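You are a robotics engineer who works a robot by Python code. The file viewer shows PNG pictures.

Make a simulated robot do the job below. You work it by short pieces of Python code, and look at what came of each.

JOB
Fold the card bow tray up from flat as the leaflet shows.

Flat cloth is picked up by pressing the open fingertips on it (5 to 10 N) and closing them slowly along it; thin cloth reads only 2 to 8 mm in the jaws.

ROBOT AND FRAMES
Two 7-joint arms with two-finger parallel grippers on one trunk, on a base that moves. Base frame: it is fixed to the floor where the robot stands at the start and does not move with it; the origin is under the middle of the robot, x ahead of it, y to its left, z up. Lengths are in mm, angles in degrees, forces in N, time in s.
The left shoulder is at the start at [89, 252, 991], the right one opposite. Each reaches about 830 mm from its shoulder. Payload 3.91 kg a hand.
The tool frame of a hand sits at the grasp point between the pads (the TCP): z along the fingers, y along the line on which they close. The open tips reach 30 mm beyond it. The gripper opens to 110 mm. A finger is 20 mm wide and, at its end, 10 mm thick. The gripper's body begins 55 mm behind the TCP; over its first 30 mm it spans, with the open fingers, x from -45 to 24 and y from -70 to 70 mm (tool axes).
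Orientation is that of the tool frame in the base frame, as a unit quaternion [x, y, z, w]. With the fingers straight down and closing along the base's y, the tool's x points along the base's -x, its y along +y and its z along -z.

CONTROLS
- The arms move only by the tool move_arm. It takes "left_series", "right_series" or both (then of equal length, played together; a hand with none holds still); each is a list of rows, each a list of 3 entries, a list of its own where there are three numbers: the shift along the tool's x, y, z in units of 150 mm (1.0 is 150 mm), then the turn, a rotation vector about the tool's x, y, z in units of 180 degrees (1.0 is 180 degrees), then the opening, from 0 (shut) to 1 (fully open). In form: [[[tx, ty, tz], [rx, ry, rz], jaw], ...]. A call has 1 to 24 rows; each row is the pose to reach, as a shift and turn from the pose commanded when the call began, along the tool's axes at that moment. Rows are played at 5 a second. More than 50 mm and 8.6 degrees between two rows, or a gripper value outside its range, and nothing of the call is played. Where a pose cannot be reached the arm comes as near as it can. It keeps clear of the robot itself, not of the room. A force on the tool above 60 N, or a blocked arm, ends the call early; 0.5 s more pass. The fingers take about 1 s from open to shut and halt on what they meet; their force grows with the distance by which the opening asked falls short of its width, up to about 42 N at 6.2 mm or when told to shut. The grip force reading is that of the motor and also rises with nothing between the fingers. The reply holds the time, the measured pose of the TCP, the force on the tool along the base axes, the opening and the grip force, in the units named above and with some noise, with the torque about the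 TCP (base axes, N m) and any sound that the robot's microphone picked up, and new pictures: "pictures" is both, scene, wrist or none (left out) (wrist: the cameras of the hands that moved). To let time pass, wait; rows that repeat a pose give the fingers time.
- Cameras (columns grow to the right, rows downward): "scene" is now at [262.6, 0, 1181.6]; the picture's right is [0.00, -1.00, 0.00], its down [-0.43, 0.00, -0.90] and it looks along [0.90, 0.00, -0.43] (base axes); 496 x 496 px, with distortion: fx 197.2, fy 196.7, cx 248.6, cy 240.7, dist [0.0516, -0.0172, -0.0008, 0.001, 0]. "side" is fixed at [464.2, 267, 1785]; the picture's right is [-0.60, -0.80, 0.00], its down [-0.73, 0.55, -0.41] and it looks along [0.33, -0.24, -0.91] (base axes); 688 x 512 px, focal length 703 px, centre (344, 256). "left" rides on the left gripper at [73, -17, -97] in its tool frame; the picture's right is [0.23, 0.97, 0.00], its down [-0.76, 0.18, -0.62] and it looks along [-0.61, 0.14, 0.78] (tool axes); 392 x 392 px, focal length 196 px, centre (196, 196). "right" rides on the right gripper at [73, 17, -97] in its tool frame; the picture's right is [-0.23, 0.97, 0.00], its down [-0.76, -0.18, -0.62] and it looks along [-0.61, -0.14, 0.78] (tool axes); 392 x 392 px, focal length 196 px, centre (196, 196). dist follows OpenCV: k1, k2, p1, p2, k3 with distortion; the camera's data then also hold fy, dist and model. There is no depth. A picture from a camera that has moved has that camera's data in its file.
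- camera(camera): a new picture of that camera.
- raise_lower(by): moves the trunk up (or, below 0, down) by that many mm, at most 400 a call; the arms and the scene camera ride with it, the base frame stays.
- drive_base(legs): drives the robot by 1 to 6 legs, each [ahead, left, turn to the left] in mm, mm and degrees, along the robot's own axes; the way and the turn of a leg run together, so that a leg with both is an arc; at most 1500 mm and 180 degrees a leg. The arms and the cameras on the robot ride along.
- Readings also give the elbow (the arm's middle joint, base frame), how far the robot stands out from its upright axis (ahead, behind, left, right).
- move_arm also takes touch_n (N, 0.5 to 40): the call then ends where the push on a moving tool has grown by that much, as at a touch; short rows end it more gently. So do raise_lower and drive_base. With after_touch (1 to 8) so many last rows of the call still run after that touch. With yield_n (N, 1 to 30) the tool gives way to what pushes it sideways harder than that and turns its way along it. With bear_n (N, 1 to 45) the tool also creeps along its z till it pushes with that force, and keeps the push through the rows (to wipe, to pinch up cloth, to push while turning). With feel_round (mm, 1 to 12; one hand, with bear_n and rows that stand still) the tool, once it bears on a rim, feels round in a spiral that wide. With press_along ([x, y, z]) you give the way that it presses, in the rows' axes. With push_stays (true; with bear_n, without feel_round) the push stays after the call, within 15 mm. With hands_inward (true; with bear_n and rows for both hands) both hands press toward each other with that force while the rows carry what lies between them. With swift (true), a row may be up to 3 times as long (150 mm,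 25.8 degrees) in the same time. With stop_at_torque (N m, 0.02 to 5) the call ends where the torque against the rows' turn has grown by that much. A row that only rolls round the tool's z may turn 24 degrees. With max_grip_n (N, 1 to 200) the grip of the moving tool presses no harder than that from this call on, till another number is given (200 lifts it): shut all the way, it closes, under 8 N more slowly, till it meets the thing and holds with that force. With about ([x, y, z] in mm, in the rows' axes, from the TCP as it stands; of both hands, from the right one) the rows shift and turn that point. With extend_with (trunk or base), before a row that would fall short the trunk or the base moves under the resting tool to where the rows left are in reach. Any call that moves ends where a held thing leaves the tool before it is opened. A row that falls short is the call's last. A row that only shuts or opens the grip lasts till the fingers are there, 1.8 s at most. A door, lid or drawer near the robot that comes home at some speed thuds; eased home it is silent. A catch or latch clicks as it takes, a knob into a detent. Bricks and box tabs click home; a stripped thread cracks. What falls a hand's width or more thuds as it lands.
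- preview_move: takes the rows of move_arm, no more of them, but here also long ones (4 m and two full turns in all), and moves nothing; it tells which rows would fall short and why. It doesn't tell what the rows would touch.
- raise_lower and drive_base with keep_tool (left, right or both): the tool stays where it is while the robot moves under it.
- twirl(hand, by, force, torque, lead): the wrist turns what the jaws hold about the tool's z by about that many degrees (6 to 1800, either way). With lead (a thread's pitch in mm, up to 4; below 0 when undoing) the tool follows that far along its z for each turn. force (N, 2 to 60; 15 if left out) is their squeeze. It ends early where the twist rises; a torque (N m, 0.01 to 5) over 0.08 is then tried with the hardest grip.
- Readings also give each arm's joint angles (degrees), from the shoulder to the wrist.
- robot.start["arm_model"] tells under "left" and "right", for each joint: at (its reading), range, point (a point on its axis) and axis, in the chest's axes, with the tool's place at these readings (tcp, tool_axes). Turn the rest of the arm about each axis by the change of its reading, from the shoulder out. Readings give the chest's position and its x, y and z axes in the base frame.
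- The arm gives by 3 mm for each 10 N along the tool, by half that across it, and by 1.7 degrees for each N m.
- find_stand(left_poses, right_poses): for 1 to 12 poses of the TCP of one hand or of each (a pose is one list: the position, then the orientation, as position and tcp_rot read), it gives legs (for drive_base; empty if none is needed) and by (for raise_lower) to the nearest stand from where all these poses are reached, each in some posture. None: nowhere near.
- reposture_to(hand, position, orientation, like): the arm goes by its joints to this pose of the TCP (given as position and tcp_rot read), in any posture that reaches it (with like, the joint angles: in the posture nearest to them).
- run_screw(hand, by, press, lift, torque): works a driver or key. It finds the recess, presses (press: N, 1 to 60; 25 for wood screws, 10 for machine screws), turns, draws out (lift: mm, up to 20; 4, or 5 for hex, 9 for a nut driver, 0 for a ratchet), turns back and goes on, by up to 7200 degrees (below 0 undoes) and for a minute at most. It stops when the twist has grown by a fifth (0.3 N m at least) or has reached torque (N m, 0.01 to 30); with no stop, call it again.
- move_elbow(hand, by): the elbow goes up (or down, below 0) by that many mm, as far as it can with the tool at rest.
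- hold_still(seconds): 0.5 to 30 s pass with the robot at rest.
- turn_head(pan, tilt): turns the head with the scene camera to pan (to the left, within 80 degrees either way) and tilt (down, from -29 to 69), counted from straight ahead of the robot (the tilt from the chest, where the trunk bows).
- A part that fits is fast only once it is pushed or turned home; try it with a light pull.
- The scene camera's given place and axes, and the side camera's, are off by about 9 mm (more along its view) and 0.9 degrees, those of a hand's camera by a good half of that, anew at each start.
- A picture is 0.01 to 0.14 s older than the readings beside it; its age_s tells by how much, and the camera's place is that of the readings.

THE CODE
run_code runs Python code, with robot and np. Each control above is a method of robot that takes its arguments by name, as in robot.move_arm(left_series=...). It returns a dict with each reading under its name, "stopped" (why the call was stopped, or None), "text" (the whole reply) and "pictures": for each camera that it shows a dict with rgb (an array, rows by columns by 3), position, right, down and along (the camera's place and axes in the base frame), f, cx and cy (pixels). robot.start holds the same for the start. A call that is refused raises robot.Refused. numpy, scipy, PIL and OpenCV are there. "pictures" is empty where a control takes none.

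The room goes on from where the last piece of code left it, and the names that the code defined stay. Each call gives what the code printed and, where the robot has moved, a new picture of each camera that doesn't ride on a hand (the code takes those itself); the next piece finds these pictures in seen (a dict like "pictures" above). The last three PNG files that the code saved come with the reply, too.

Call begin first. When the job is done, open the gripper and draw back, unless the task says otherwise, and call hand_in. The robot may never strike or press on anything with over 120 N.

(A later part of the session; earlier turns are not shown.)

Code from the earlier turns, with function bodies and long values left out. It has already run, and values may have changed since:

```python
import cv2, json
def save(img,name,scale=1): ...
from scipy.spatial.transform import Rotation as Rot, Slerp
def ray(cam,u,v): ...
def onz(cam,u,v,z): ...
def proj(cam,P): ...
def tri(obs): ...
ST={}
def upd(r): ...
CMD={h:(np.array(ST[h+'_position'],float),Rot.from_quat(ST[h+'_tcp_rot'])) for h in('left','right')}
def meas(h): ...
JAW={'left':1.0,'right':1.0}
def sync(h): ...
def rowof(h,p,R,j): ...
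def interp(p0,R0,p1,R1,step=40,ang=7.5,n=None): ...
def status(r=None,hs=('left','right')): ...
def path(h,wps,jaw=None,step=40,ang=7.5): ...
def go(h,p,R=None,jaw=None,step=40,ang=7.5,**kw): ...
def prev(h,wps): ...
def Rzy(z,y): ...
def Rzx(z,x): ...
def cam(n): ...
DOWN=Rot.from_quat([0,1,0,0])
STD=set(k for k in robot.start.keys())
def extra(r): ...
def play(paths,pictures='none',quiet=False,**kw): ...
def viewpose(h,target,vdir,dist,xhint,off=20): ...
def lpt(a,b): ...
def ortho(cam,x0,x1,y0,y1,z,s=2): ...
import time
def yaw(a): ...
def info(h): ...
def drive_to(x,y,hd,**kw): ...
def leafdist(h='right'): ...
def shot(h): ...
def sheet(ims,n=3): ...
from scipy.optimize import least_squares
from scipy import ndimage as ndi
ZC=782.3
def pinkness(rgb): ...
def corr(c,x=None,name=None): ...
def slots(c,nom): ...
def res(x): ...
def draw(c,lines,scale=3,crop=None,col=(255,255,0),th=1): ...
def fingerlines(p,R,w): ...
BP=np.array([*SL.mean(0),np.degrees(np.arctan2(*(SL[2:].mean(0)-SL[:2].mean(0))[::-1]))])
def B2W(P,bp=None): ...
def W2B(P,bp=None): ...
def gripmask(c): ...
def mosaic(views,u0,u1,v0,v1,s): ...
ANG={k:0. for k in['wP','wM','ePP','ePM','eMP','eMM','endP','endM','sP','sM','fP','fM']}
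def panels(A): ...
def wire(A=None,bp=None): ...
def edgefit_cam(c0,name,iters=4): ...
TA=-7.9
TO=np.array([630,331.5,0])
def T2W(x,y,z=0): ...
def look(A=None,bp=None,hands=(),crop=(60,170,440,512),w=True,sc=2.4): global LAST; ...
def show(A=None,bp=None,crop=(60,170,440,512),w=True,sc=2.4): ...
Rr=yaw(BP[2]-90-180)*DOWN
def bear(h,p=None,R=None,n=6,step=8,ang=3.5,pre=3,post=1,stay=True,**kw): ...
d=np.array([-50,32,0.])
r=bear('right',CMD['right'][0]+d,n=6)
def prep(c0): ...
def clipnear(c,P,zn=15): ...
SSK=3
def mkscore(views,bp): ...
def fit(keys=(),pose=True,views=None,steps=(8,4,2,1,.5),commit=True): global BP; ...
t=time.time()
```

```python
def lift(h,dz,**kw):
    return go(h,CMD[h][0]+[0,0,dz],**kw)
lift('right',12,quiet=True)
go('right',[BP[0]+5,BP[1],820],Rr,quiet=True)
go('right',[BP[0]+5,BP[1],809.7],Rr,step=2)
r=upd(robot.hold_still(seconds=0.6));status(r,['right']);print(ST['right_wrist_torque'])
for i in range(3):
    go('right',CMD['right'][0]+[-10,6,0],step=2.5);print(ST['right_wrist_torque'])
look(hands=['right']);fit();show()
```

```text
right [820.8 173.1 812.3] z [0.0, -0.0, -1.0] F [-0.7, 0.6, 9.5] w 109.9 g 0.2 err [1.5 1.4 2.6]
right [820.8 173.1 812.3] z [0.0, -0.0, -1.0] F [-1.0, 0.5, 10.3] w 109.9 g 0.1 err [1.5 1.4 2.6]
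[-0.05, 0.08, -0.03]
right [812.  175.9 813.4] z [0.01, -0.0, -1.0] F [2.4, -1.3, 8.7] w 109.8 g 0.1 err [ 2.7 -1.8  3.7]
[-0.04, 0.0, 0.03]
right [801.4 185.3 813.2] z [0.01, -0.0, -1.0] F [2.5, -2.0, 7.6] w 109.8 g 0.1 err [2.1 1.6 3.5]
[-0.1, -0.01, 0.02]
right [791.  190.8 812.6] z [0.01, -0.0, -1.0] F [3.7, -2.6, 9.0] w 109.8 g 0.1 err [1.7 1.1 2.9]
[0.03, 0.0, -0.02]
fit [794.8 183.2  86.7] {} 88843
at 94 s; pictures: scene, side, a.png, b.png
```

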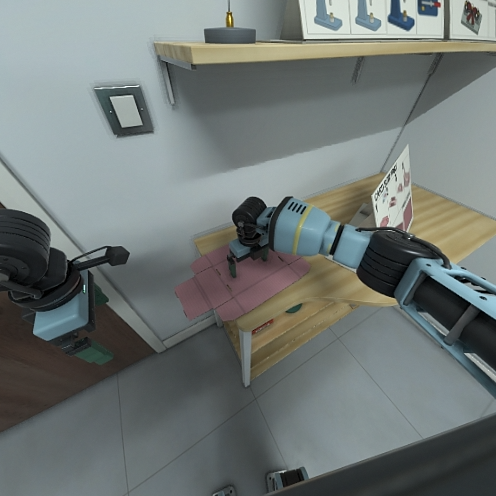

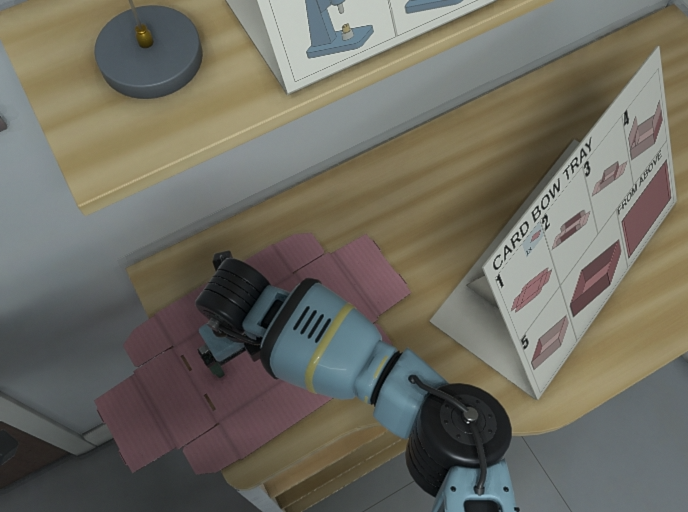

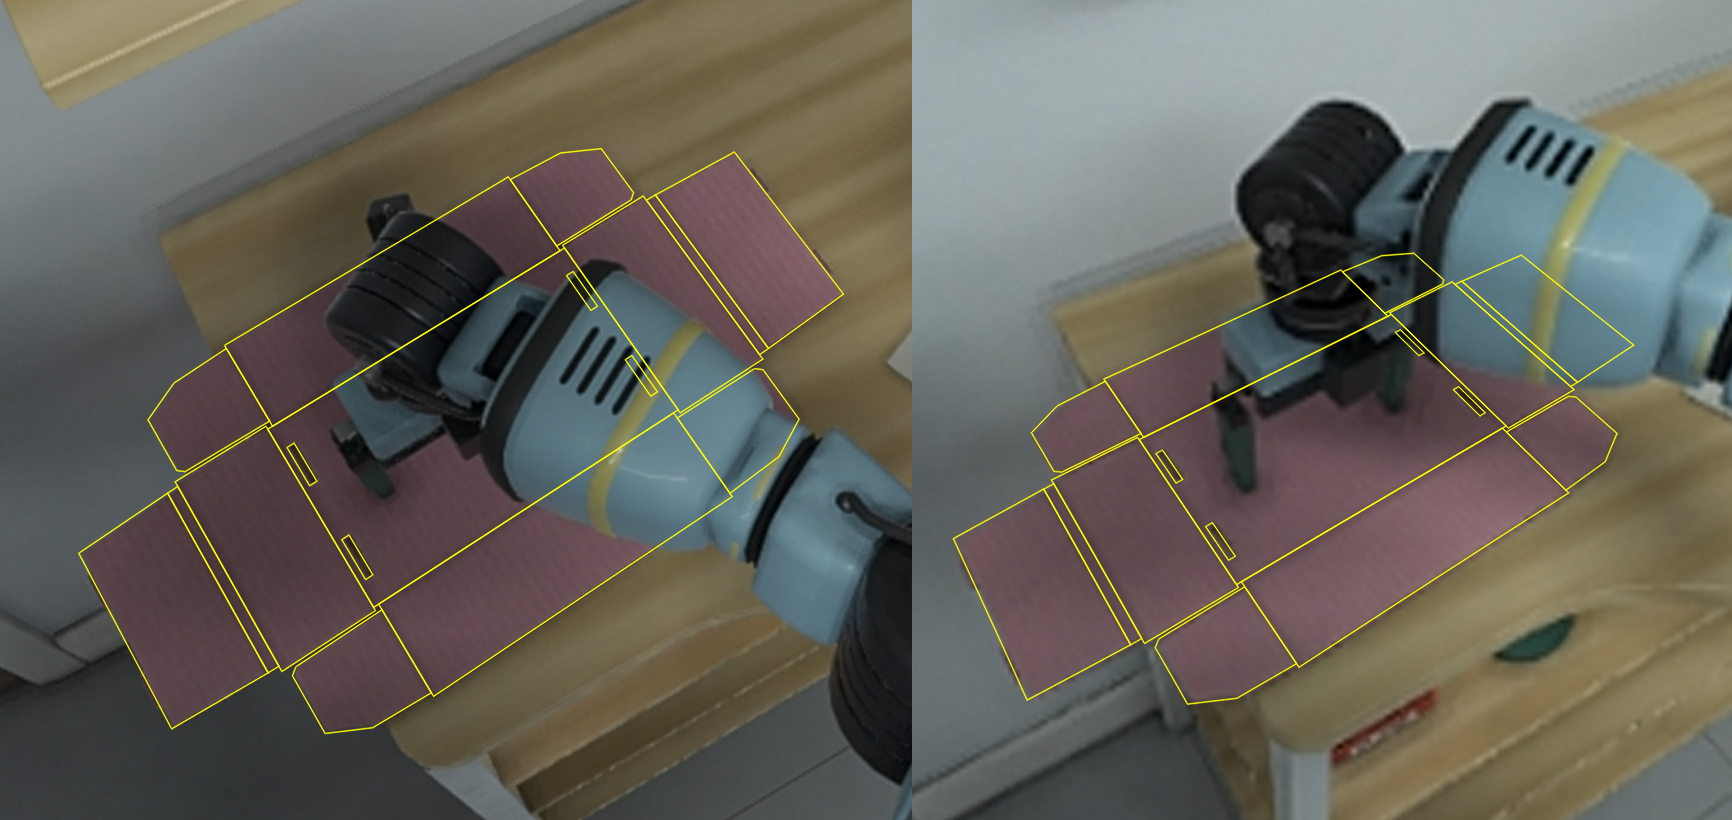

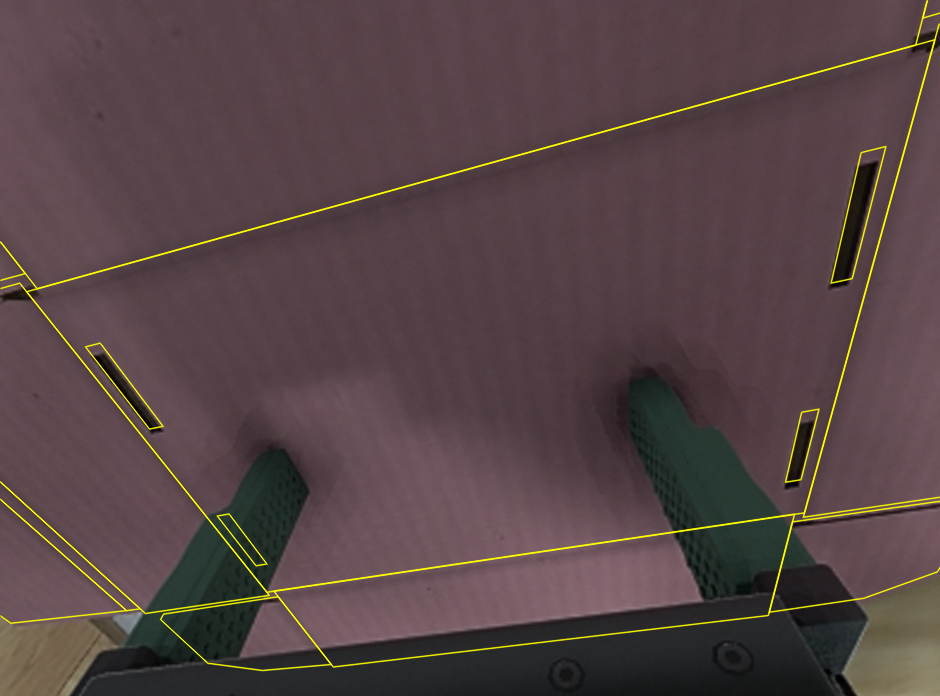

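```python
def drag(h,R,d,zp=809.3,lead=12,step=2.0):
    d=np.array([*d,0.]);u=d/np.linalg.norm(d)
    lift(h,12,quiet=True)
    p=np.array([BP[0],BP[1],821])-u*lead
    go(h,p,R,quiet=True);p[2]=zp
    go(h,p,R,step=3,quiet=True)
    r=go(h,p+d,R,step=step)
    BP[:2]+=d[:2]*.65
    look(hands=[h]);fit()
tgt=T2W(92,-88);print(tgt)
for i in range(3):
    d=tgt[:2]-BP[:2];L=np.linalg.norm(d)
    if L<5: break
    d=d/L*min(L*1.25,55)
    drag('right',Rr,d);print(leafdist())
show()
```

```text
[709.  231.7 782.3]
right [760.4 205.4 812.6] z [0.01, -0.0, -1.0] F [3.2, -1.3, 8.6] w 109.6 g 0.1 err [3.1 1.  3.3]
fit [762.7 198.8  86.9] {} 92758
171
right [729.3 221.8 812.9] z [0.01, -0.0, -1.0] F [3.7, -2.4, 11.1] w 109.9 g 0.1 err [3.3 0.5 3.6]
fit [729.2 218.5  86.9] {} 97041
173
right [716.8 228.8 814.3] z [0.01, -0.0, -1.0] F [3.1, -1.3, 9.3] w 109.9 g 0.0 err [2.8 0.4 5. ]
fit [709.3 231.7  87.4] {} 98717
174
at 117 s; pictures: scene, side, a.png, b.png
```

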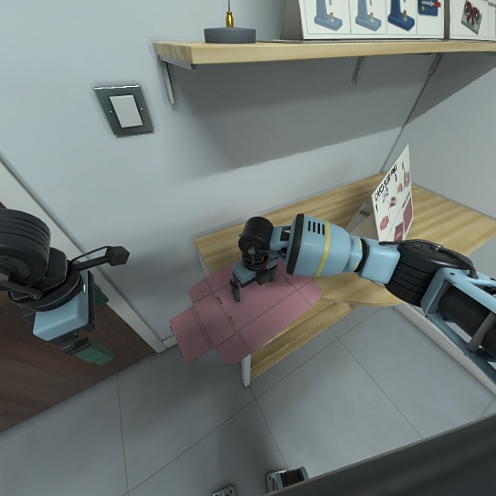

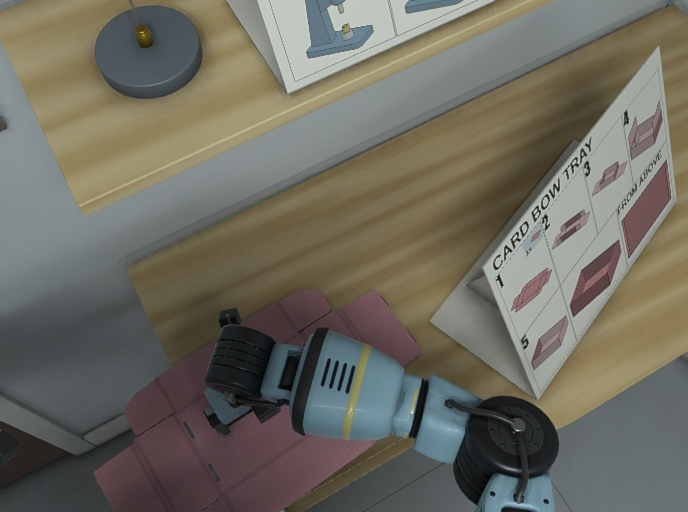

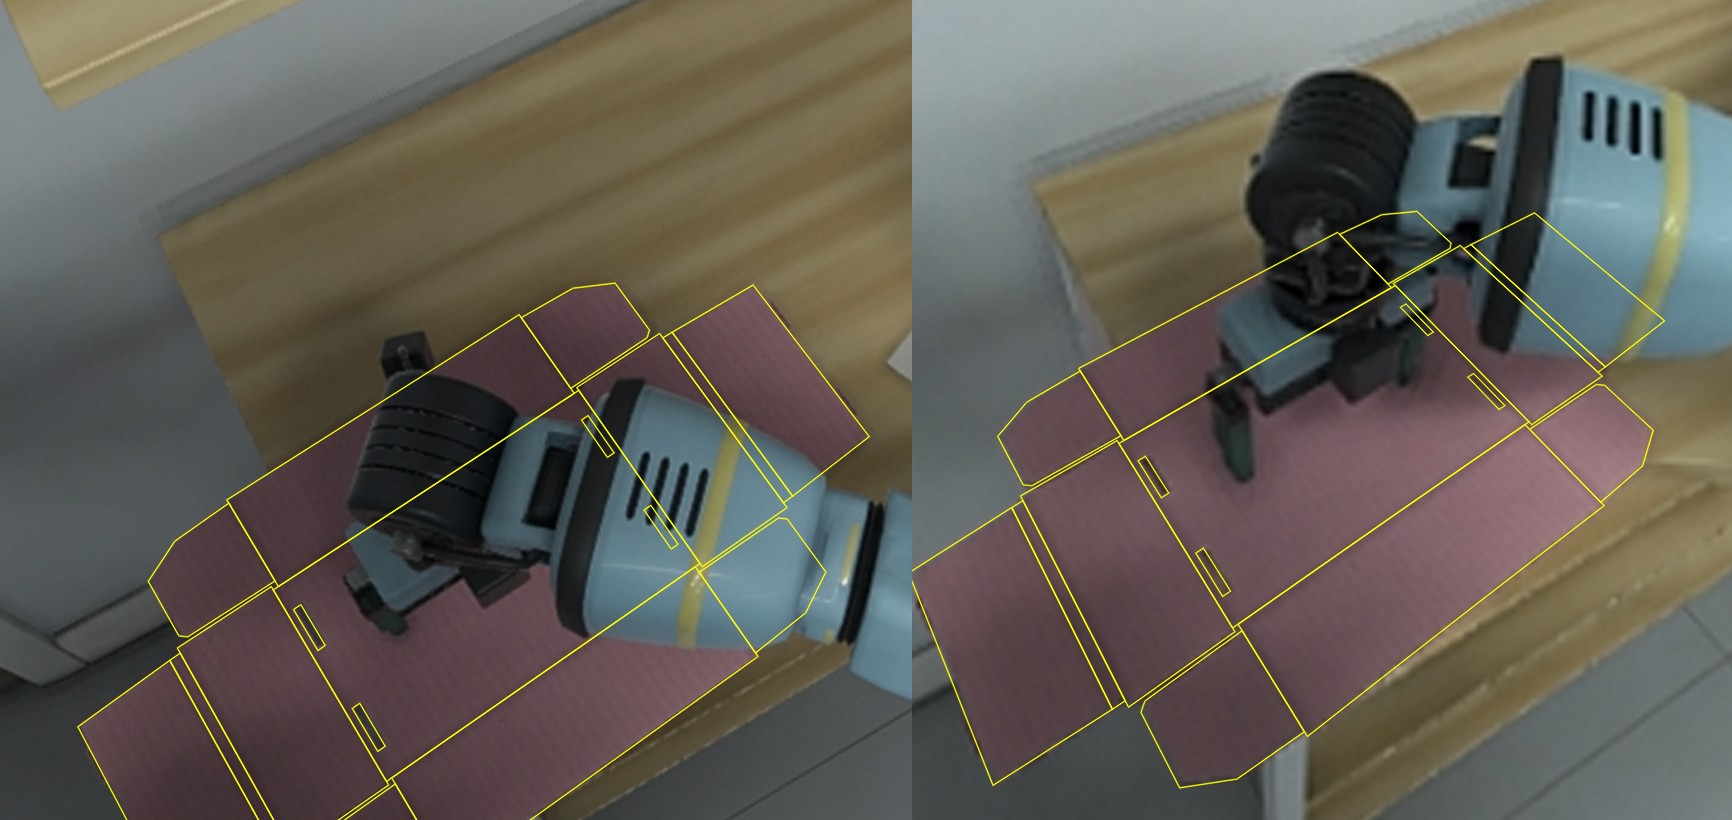

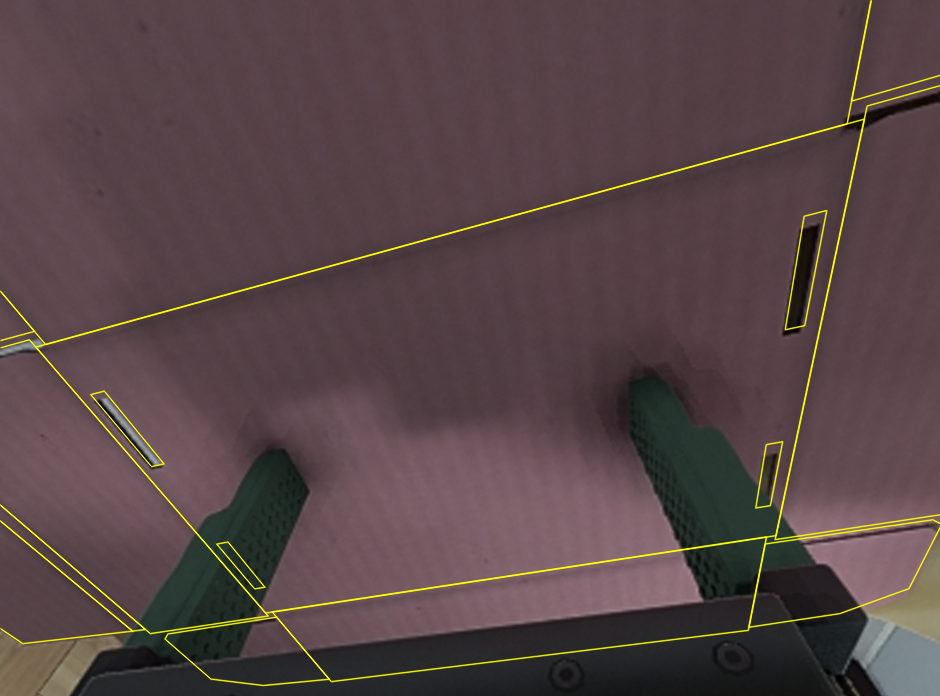

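```python
def Bdir(v,bp=None): return yaw((BP if bp is None else bp)[2]).apply(np.array(v,float))
def pitchR(out,p,camup=True):
    out=np.array(out,float);p=np.radians(p);Z=np.array([0,0,1.])
    z=-out*np.cos(p)-Z*np.sin(p);x=-out*np.sin(p)+Z*np.cos(p)
    return Rzx(z,x if camup else -x)
def tip(P,R,off=(10,0,30)): return np.array(P,float)-R.apply(off)
lift('right',15,step=8,quiet=True);lift('right',60,quiet=True)
Rf=pitchR(Bdir([0,1,0]),42)
def wallpt(r,phi,u=0,sv=1): return B2W([u,sv*(66+r*np.cos(np.radians(phi))),-1.1+r*np.sin(np.radians(phi))])
p_pre=tip(B2W([-10,160,40]),Rf)
prev('right',[(p_pre,Rf),(tip(B2W([-10,150,-25]),Rf),Rf),(tip(wallpt(50,-28,-10),Rf),Rf),(tip(wallpt(46,45,-10),Rf),Rf),(tip(wallpt(46,130,-10),Rf),Rf)])
```

```text
right hand would fall short: row 1, 2, 3, 4, 5 (row 1: joint 4, 5 at its end (1 is at the shoulder); short by 42.0 mm and 10.0 degrees; another posture of the arm reaches the last pose; with extend_with the robot looks for a place from which the rows are in reach)
at 118 s; pictures: scene, side
```

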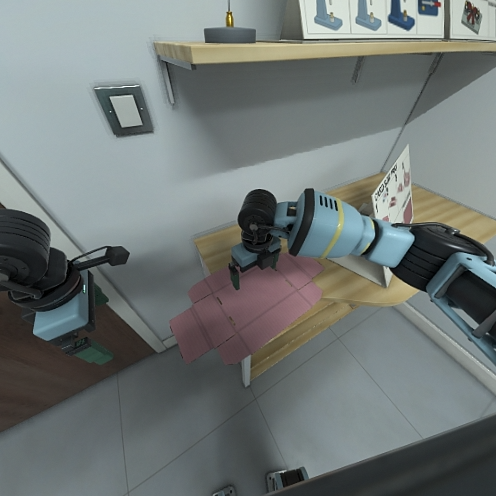

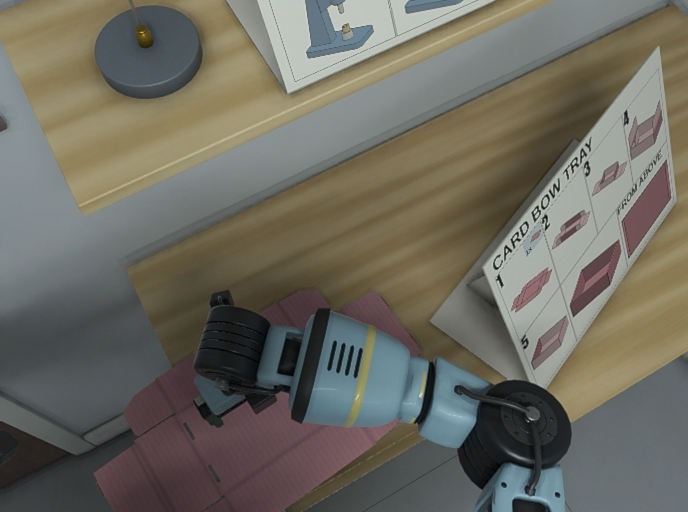

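```python
lift('right',60,quiet=True)
drive_to(175,470,-22)
status();print(leafdist())
RL=yaw(BP[2]+90)*DOWN
hold=B2W([15,-18,30])
prev('right',[(p_pre,Rf),(tip(B2W([-10,150,-25]),Rf),Rf),(tip(wallpt(50,-28,-10),Rf),Rf),(tip(wallpt(46,45,-10),Rf),Rf),(tip(wallpt(46,130,-10),Rf),Rf)])
prev('left',[(hold+[0,100,120],RL),(hold+[0,0,60],RL),(hold,RL)])
```

```text
None [174.4, 473.8, -22.4] []
left [644.  521.4 948.1] z [-0.0, 0.0, -1.0] F [-1.2, -0.2, 0.0] w 109.9 g 0.1 err [0. 0. 0.]
right [613.1 191.3 942.2] z [-0.0, -0.0, -1.0] F [0.5, -0.2, 1.0] w 110.1 g 0.1 err [0. 0. 0.]
202
right hand would fall short: row 1, 2, 3, 4, 5 (row 1: joint 5 at its end (1 is at the shoulder); short by 15.0 mm and 5.0 degrees; another posture of the arm reaches the last pose; with extend_with the robot looks for a place from which the rows are in reach)
every row is in reach
at 121 s; pictures: scene, side
```

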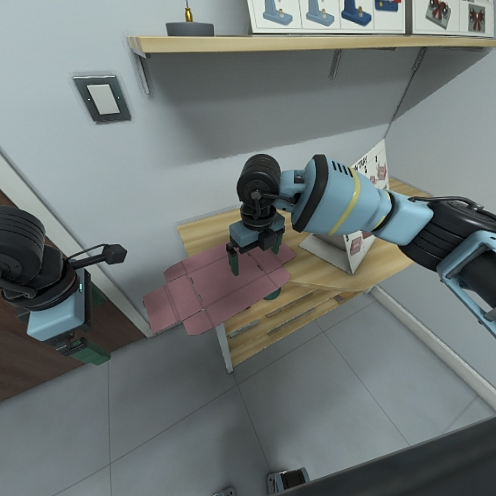

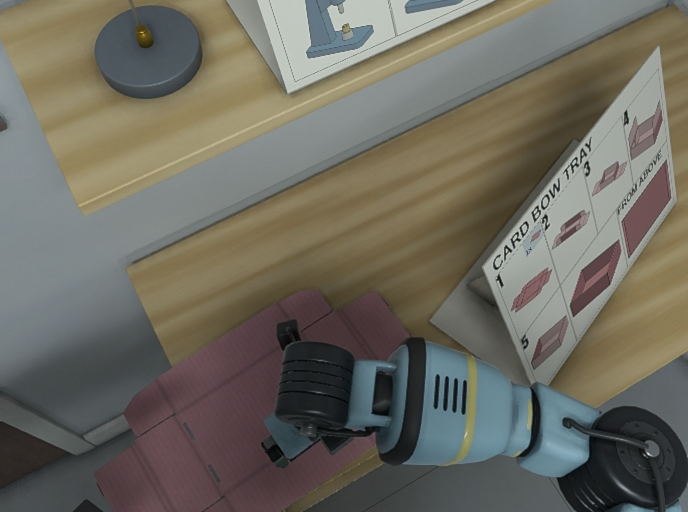

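```python
AM=robot.start['arm_model']
def chest():
    A=np.array(ST['chest axes']).T;U,_,Vt=np.linalg.svd(A);return np.array(ST['chest position']),U@Vt
def fk(h,q,ch=None):
    m=AM[h];Rm=np.eye(3);t=np.zeros(3);pts=[]
    for i in range(7):
        p=np.array(m['point'][i]);ax=np.array(m['axis'][i]);ax=ax/np.linalg.norm(ax)
        pts.append(Rm@p+t)
        Ri=Rot.from_rotvec(ax*np.radians(q[i]-m['at'][i])).as_matrix()
        t=Rm@(p-Ri@p)+t;Rm=Rm@Ri
    c,A=chest() if ch is None else ch
    return c+A@(Rm@np.array(m['tcp'])+t),Rot.from_matrix(A@Rm@np.array(m['tool_axes']).T),[c+A@p for p in pts]
def ik(h,p,R,q0,w=.05,ch=None):
    lo,hi=np.array(AM[h]['range']).T
    def f(q):
        pp,RR,_=fk(h,q,ch);return np.r_[pp-p,np.degrees((R.inv()*RR).as_rotvec())*3,(q-q0)*w]
    s=least_squares(f,np.clip(q0,lo+1,hi-1),bounds=(lo,hi))
    return s.x,np.linalg.norm(s.fun[:6]),fk(h,s.x,ch)[2][3]
for h in('left','right'): print(fk(h,ST[h+'_joint angles'])[0],ST[h+'_position'],ST[h+'_joint angles'],ST[h+'_elbow'])
q=np.array(ST['right_joint angles']);qf=q+[0,0,0,0,180,0,-180];qf[5]*=-1
for P,R in[(meas('right')[0],meas('right')[1]),(p_pre,Rf),(tip(wallpt(50,-28,-10),Rf),Rf),(tip(wallpt(46,130,-10),Rf),Rf)]:
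    print(ik('right',P,R,q));print('  flip',ik('right',P,R,qf))
```

```text
[644.2 521.  948.8] [644.0, 521.4, 948.1] [125.7, 52.8, -100.5, 124.3, -87.3, 84.4, -1.3] [631.5, 827.9, 1171.3]
[612.8 190.8 942.5] [613.1, 191.3, 942.2] [104.2, 25.1, -74.5, 96.0, -100.4, 101.1, 46.6] [379.8, -5.0, 1079.6]
(array([ 104.2,   25. ,  -74.5,   95.8, -100.4,  101.2,   46.7]), np.float64(0.0002473635601997096), array([ 382.1,   -5.8, 1078.5]))
  flip (array([ 104.2,   25. ,  -74.5,   95.9,   79.6, -101.2, -133.3]), np.float64(0.0002338605671350382), array([ 382.1,   -5.8, 1078.5]))
(array([ 129.7,   15.5, -142.1,  135.2, -164. ,   72.5,  130.1]), np.float64(12.5084130921699), array([ 411.7,   28.8, 1188.6]))
  flip (array([  74.5,   41.8,  -87.2,  135.8,    4. ,  -79.6, -105.3]), np.float64(0.14750011773160052), array([249.5, -43.6, 959.3]))
(array([ 124.8,    6.5, -147. ,  118.4, -164. ,   63.5,  134.8]), np.float64(17.974866090582974), array([ 439.8,   70.7, 1160.3]))
  flip (array([  71.2,   36.6,  -86.9,  119.2,    0.9,  -68. , -106.2]), np.float64(0.15170194789941363), array([260. , -21.1, 936.3]))
(array([  88.5,   31.5,  -90.8,  112.5, -164. ,   66.7,   74.6]), np.float64(0.35093954828710977), array([328.2, -20.5, 996.6]))
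  flip (array([  80.6,   31. ,  -81.7,  112.6,   14.4,  -68.6, -112.8]), np.float64(0.11979618460118954), array([312.1, -11.7, 965.1]))
at 121 s; pictures: none, as the robot has not moved
```

```python
def repost(h,p,R,like):
    r=upd(robot.reposture_to(hand=h,position=[float(x) for x in p],orientation=[float(x) for x in R.as_quat()],like=[float(x) for x in like]))
    print(extra(r))
    CMD[h]=(np.array(p,float),R)
    if r['stopped']: sync(h)
    status(r,[h]);info(h);return r
go('right',[530,160,950],Rr);info('right')
pt=np.array([540,200,940.])
qq=ik('right',pt,Rf,qf);print(qq)
q=np.array(ST['right_joint angles'])
for t in np.linspace(0,1,6): print(fk('right',q+(qq[0]-q)*t)[0])
repost('right',pt,Rf,qq[0]);print(leafdist())
```

```text
right [530.7 160.2 950.3] z [0.0, 0.0, -1.0] F [-0.5, -0.3, 0.6] w 110.1 g 0.0 err [0.7 0.2 0.3]
right q [104.4, 39.5, -75.3, 115.4, -95.7, 100.0, 54.9] elbow [320.1, -60.7, 1087.9]
(array([  85.6,   45.3,  -75. ,  141.7,   25.4,  -84.7, -110.9]), np.float64(0.11368381860188373), array([ 265.2,  -66.8, 1014.9]))
[531.  160.1 950.3]
[507.  304.9 985.2]
[ 515.5  367.  1081.7]
[ 571.6  336.4 1124.9]
[ 604.7  266.1 1056.7]
[540. 200. 940.]
[]
right [540.  199.7 938.5] z [0.74, -0.03, -0.67] F [-0.5, -0.1, 0.9] w 110.1 g 0.1 err [ 0.  -0.3 -1.5]
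right q [85.7, 45.2, -74.8, 141.7, 25.5, -85.0, -111.2] elbow [267.3, -66.3, 1014.3]
266
at 128 s; pictures: scene, side
```

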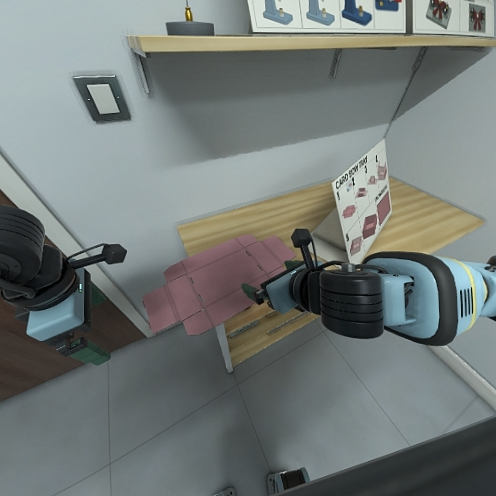

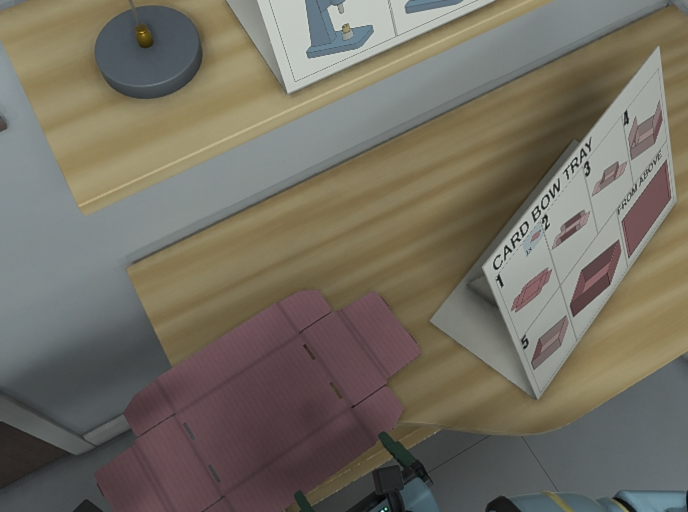

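```python
def holddown(h,P,R,n=10,jaw=None):
    P=np.array(P,float)
    go(h,[P[0],P[1],ZC+36],R,jaw=jaw,step=15,quiet=True)
    go(h,[P[0],P[1],ZC+30-0.3*n],R,step=2,quiet=True)
    for i in range(3):
        r=upd(robot.hold_still(seconds=0.5));f=ST[h+'_contact_force'][2]
        if abs(f-n)<2.5: break
        go(h,CMD[h][0]+[0,0,np.clip((f-n)*.3,-3,3)],quiet=True)
    status(r,[h]);print(ST[h+'_wrist_torque'])
go('right',tip(B2W([-5,170,40]),Rf),Rf,jaw=0)
hold=B2W([0,-18,30])
go('left',hold+[0,100,120],RL);go('left',hold+[0,0,40],RL)
holddown('left',hold,RL,14)
go('right',tip(B2W([-5,160,-28]),Rf),Rf,step=15)
go('right',tip(wallpt(54,-27,-5),Rf),Rf,step=10)
look(hands=['left','right']);fit();show()
```

```text
right [508.8 235.9 833.3] z [0.74, -0.04, -0.67] F [0.2, -0.5, -1.1] w 0.3 g 31.2 err [-1.5  0.3 -1.6]
left [726.9 332.3 934. ] z [-0.0, 0.0, -1.0] F [-0.4, 0.9, -0.4] w 109.9 g 0.1 err [-0.4  1.4  1.7]
left [728.6 230.1 853.1] z [-0.0, 0.0, -1.0] F [-0.9, -0.2, -0.2] w 109.9 g 0.0 err [ 1.3 -0.8  0.8]
left [728.1 231.  812.6] z [-0.0, 0.0, -1.0] F [-3.3, 2.9, 15.1] w 109.8 g 0.0 err [0.8 0.1 7.4]
[-0.01, 0.12, -0.02]
right [519.9 235.9 766.9] z [0.74, -0.03, -0.67] F [-0.2, -0.4, 0.4] w 0.3 g 31.2 err [-0.4  0.7 -0. ]
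right [564.6 233.4 769.7] z [0.74, -0.03, -0.67] F [1.0, -0.4, -0.4] w 0.3 g 30.9 err [-1.5  0.3  0.4]
fit [709.3 231.2  87.4] {} 124170
at 141 s; pictures: scene, side, a.png, b.png
```

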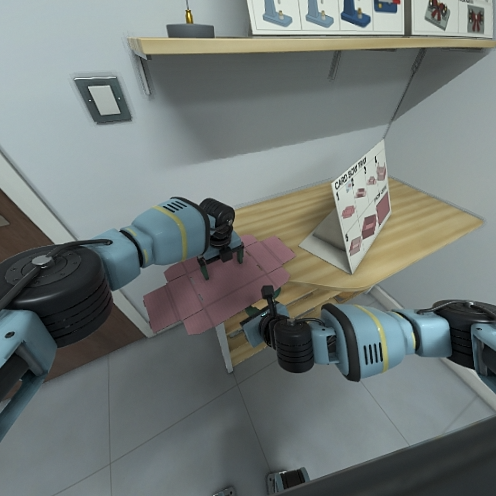

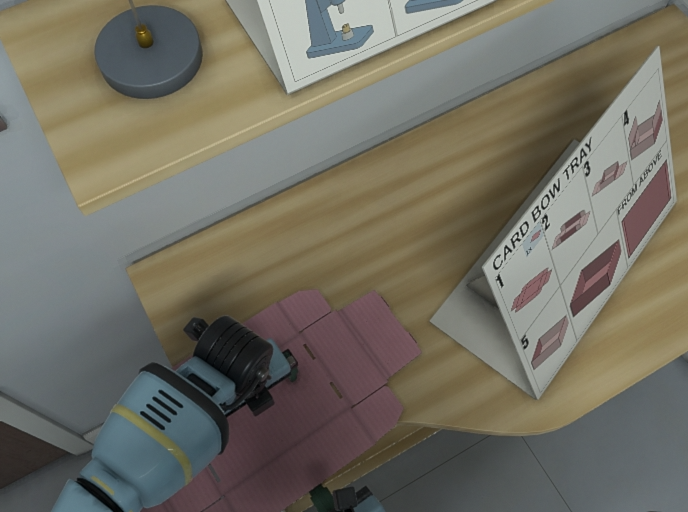

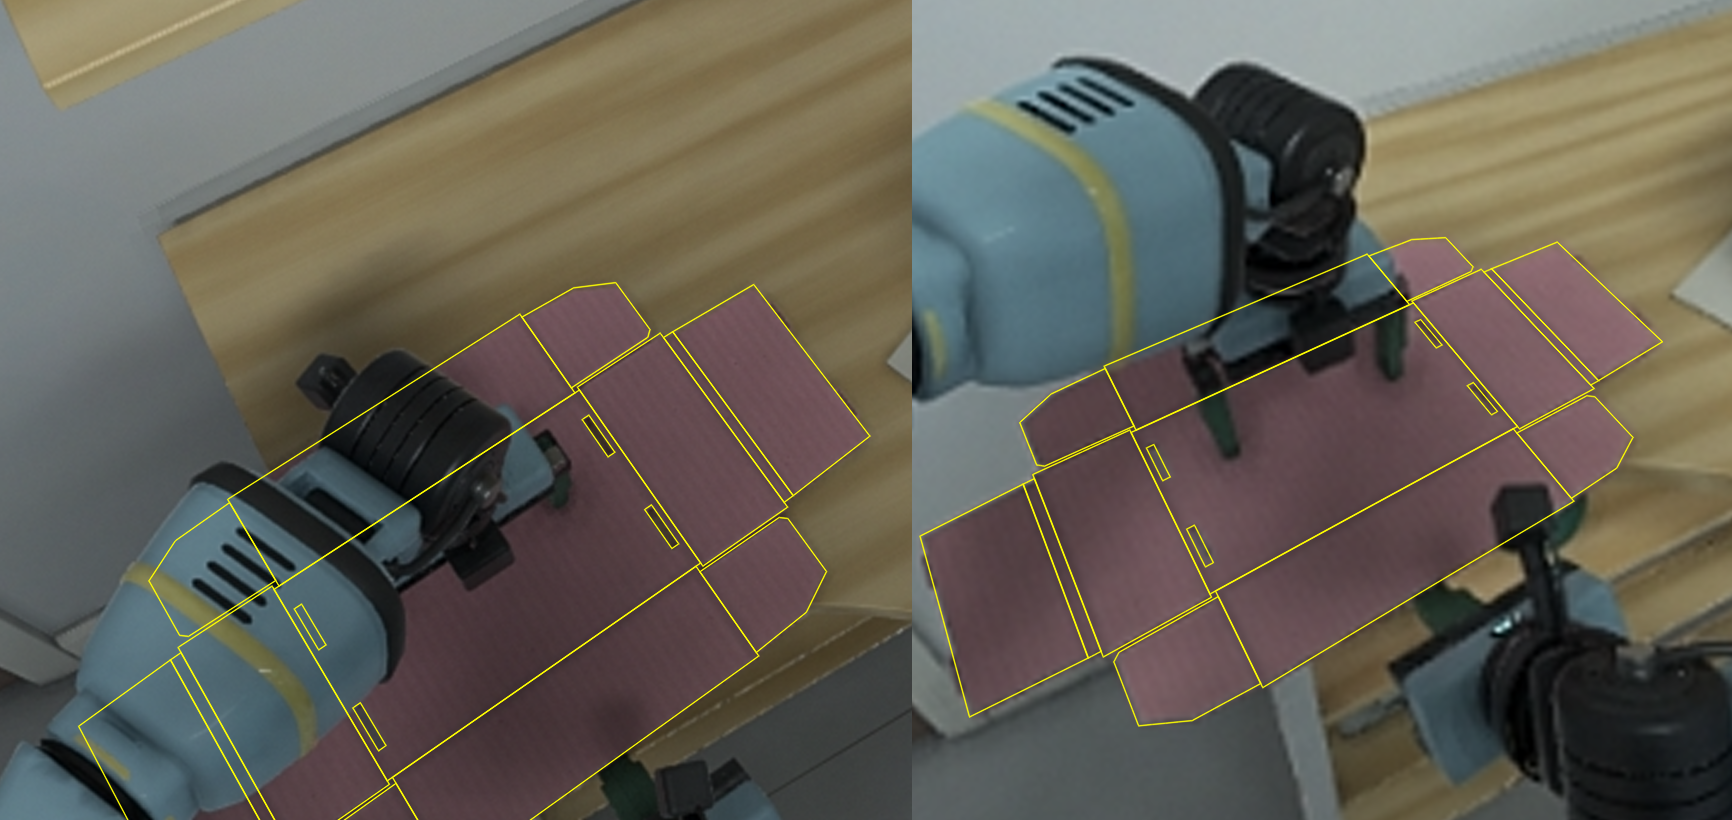

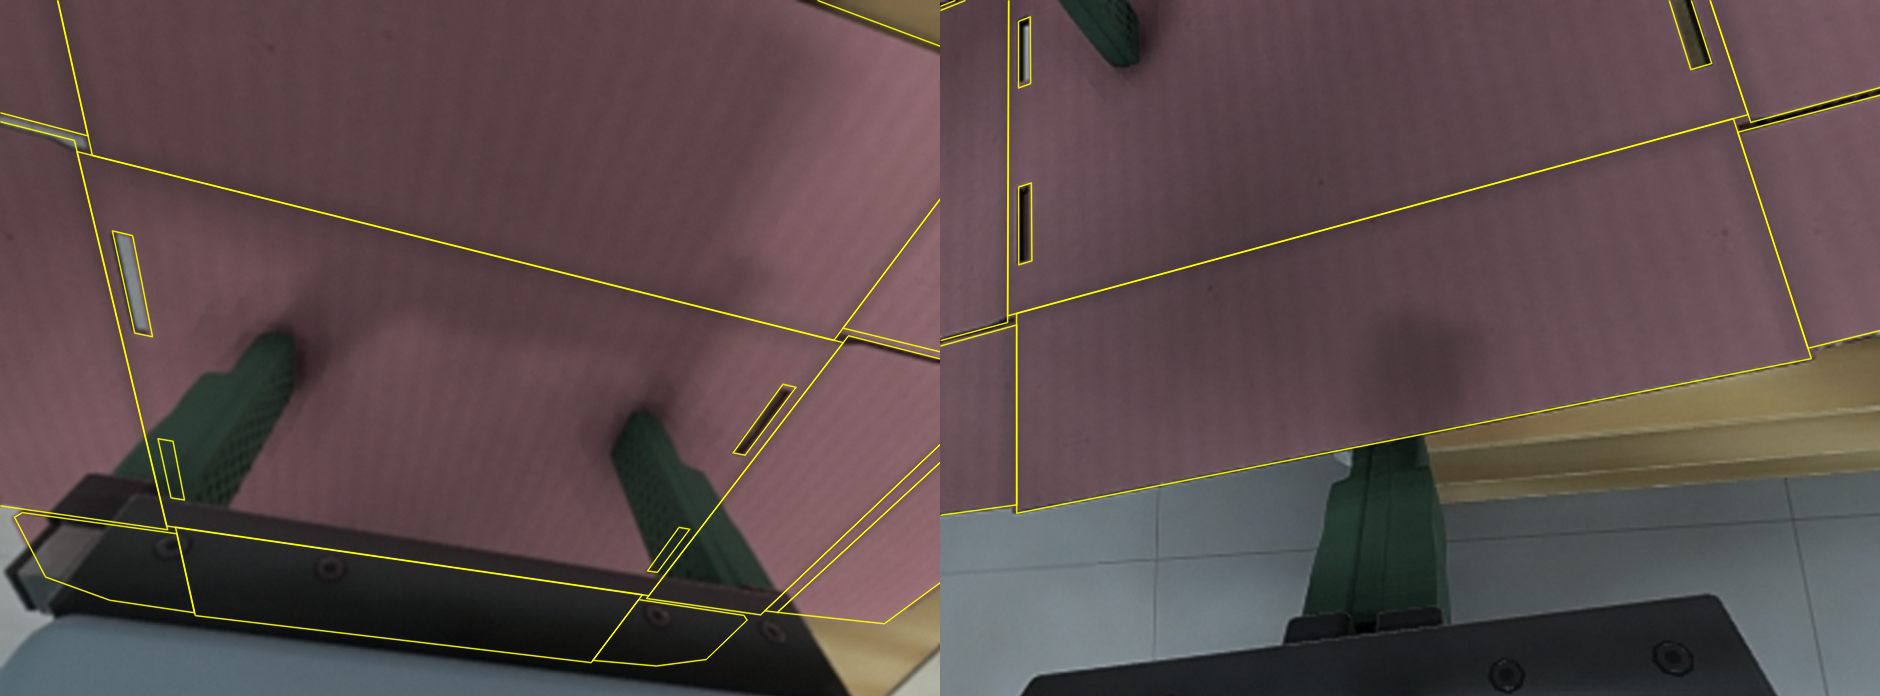

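```python
def arc(h,R,fn,a0,a1,da=5,still=3,off=(10,0,30),**kw):
    n=max(1,int(np.ceil(abs(a1-a0)/da)))
    pa=[(tip(fn(a),R,off),R,JAW[h]) for a in np.linspace(a0,a1,n+1)[1:]]
    r=play({h:pa+[pa[-1]]*still},quiet=True,**kw)
    return r
def extra(r):
    out=[]
    for l in r['text'].split('\n'):
        k=l.split(':')[0]
        if k not in STD and 'joints allow' not in l and 'mean force' not in l: out.append(l)
    return out
def mf(h):
    return Bdir(ST.get(h+'_mean force',ST[h+'_contact_force']),[0,0,-BP[2]])
f=lambda a:wallpt(48,a,-5)
prev_a=-27
for a in(-15,-5,10,30,50):
    r=arc('right',Rf,f,prev_a,a,da=4);prev_a=a
    print(a,mf('right'),mf('left'),r['stopped'])
    if r['stopped'] or np.linalg.norm(mf('right'))>12: break
ANG['wP']=50
look(hands=['left','right']);fit(['wP']);show()
```

```text
-15 [ 0.9  0.9 -1.2] [ 1.9  3.5 13.6] None
-5 [ 0.3  0.5 -2. ] [ 1.1  2.6 13.7] None
10 [ 0.2  2.  -3.9] [ 1.2  1.2 14. ] None
30 [ 1.1  1.9 -4.6] [ 0.5  1.1 14.7] None
50 [ 0.4  4.2 -4. ] [-0.8 -0.9 14.5] None
fit [709.8 230.7  87.7] {'wP': 49} 110951
at 149 s; pictures: scene, side, a.png, b.png
```

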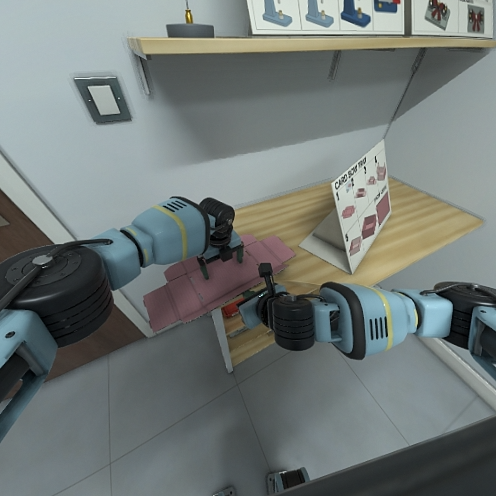

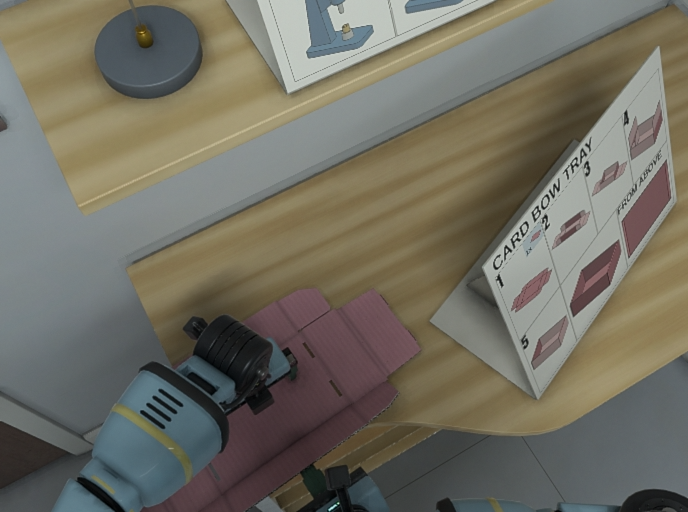

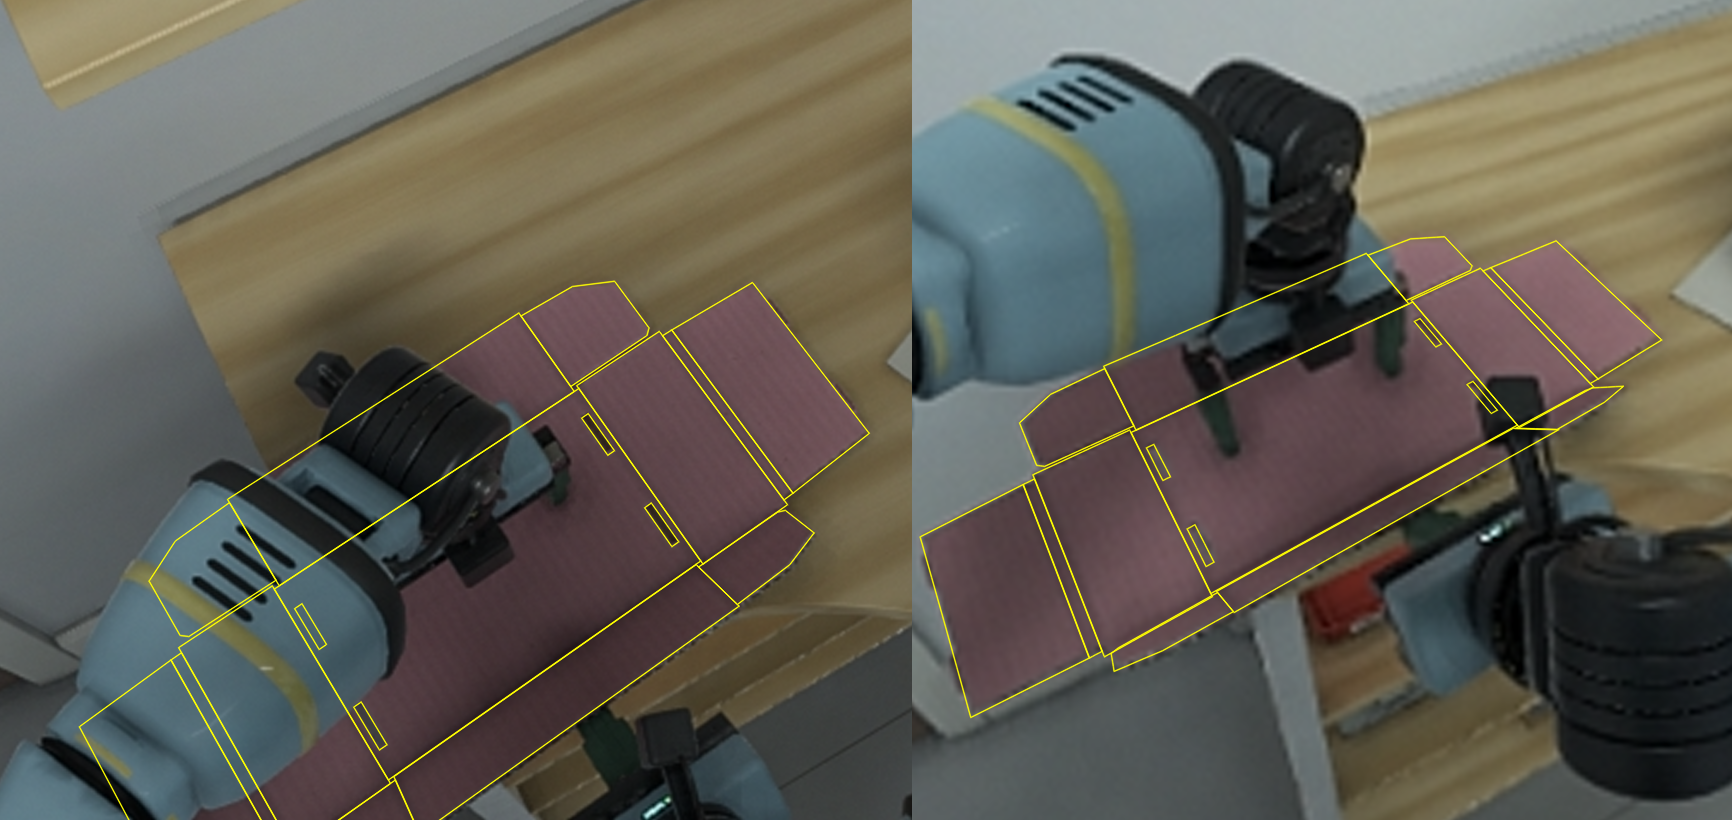

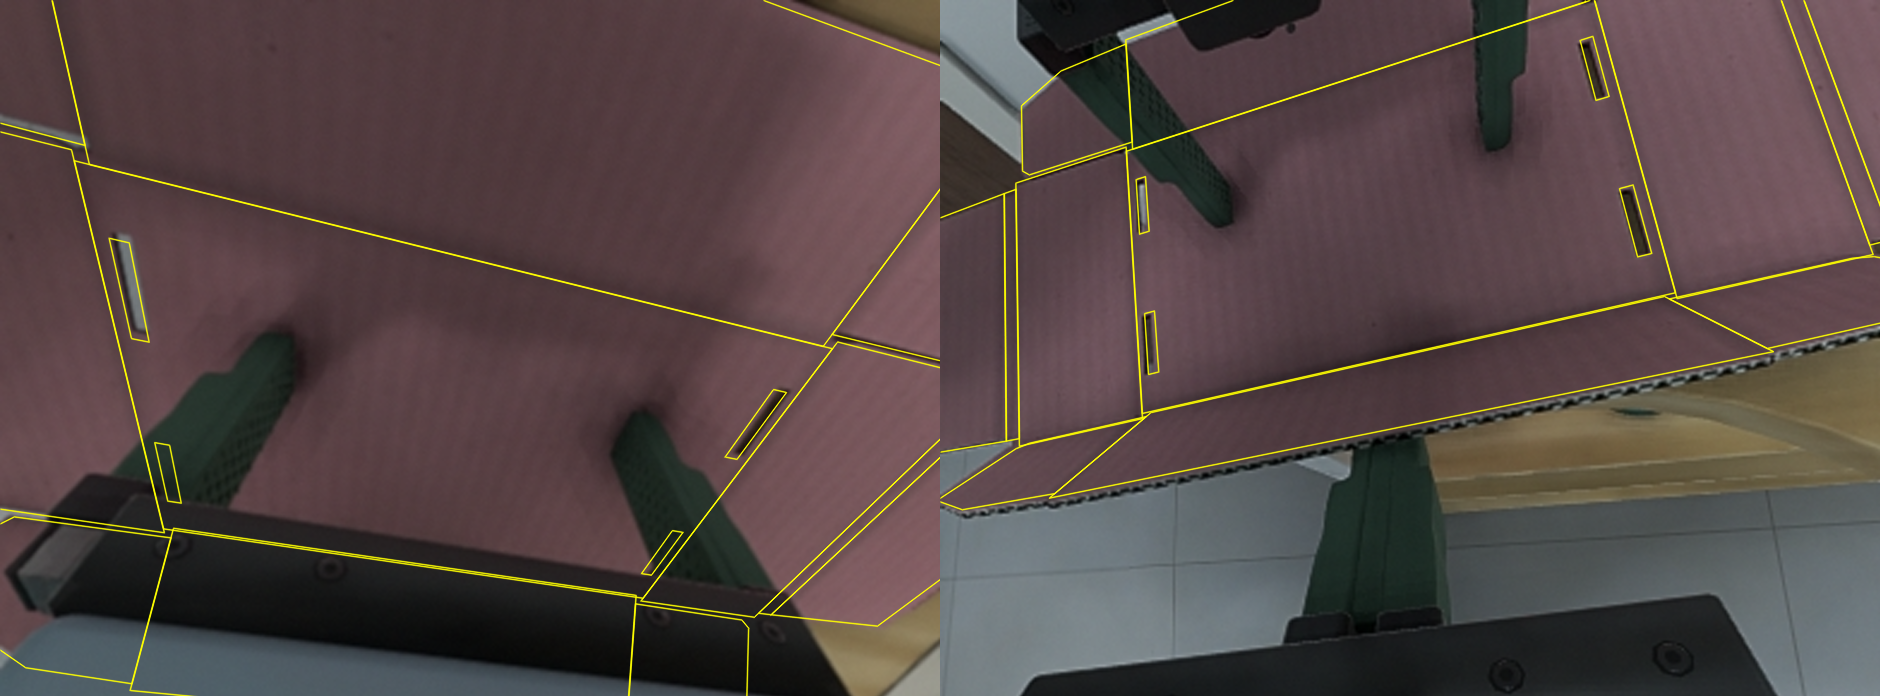

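```python
lift('left',-1.5,quiet=True)
f=lambda a:wallpt(52,a,-5)
for a in(70,85,95):
    r=arc('right',Rf,f,prev_a,a,da=4);prev_a=a
    print(a,mf('right'),mf('left'),r['stopped'])
    if r['stopped'] or np.linalg.norm(mf('right'))>12: break
ANG['wP']=95
look(hands=['left','right']);fit(['wP']);L95=dict(LAST)
for a in(85,75,65,55,40):
    r=arc('right',Rf,f,prev_a,a,da=4);prev_a=a
    print(a,mf('right'),mf('left'),r['stopped'])
ANG['wP']=65
look(hands=['left','right']);fit(['wP']);show()
```

```text
70 [-0.1  4.3 -1.2] [-0.9 -1.9 15.1] None
85 [-0.2  4.  -0.6] [-0.7 -2.5 15.1] None
95 [ 0.1  4.1 -1.6] [-0.8 -2.4 15.1] None
fit [710.3 230.2  87.4] {'wP': 95} 93292
85 [0.  1.7 1.1] [-0.6 -2.4 15.5] None
75 [ 0.2  1.3 -0.3] [-0.6 -2.3 15.3] None
65 [-0.1  0.5 -0.1] [-0.4 -2.1 15.3] None
55 [-0.2 -0.1  0.1] [-0.3 -2.2 15.6] None
40 [0.2 0.7 0.3] [-0.8 -1.7 15.4] None
fit [709.8 230.2  87.4] {'wP': 65} 100378
at 161 s; pictures: scene, side, a.png, b.png
```

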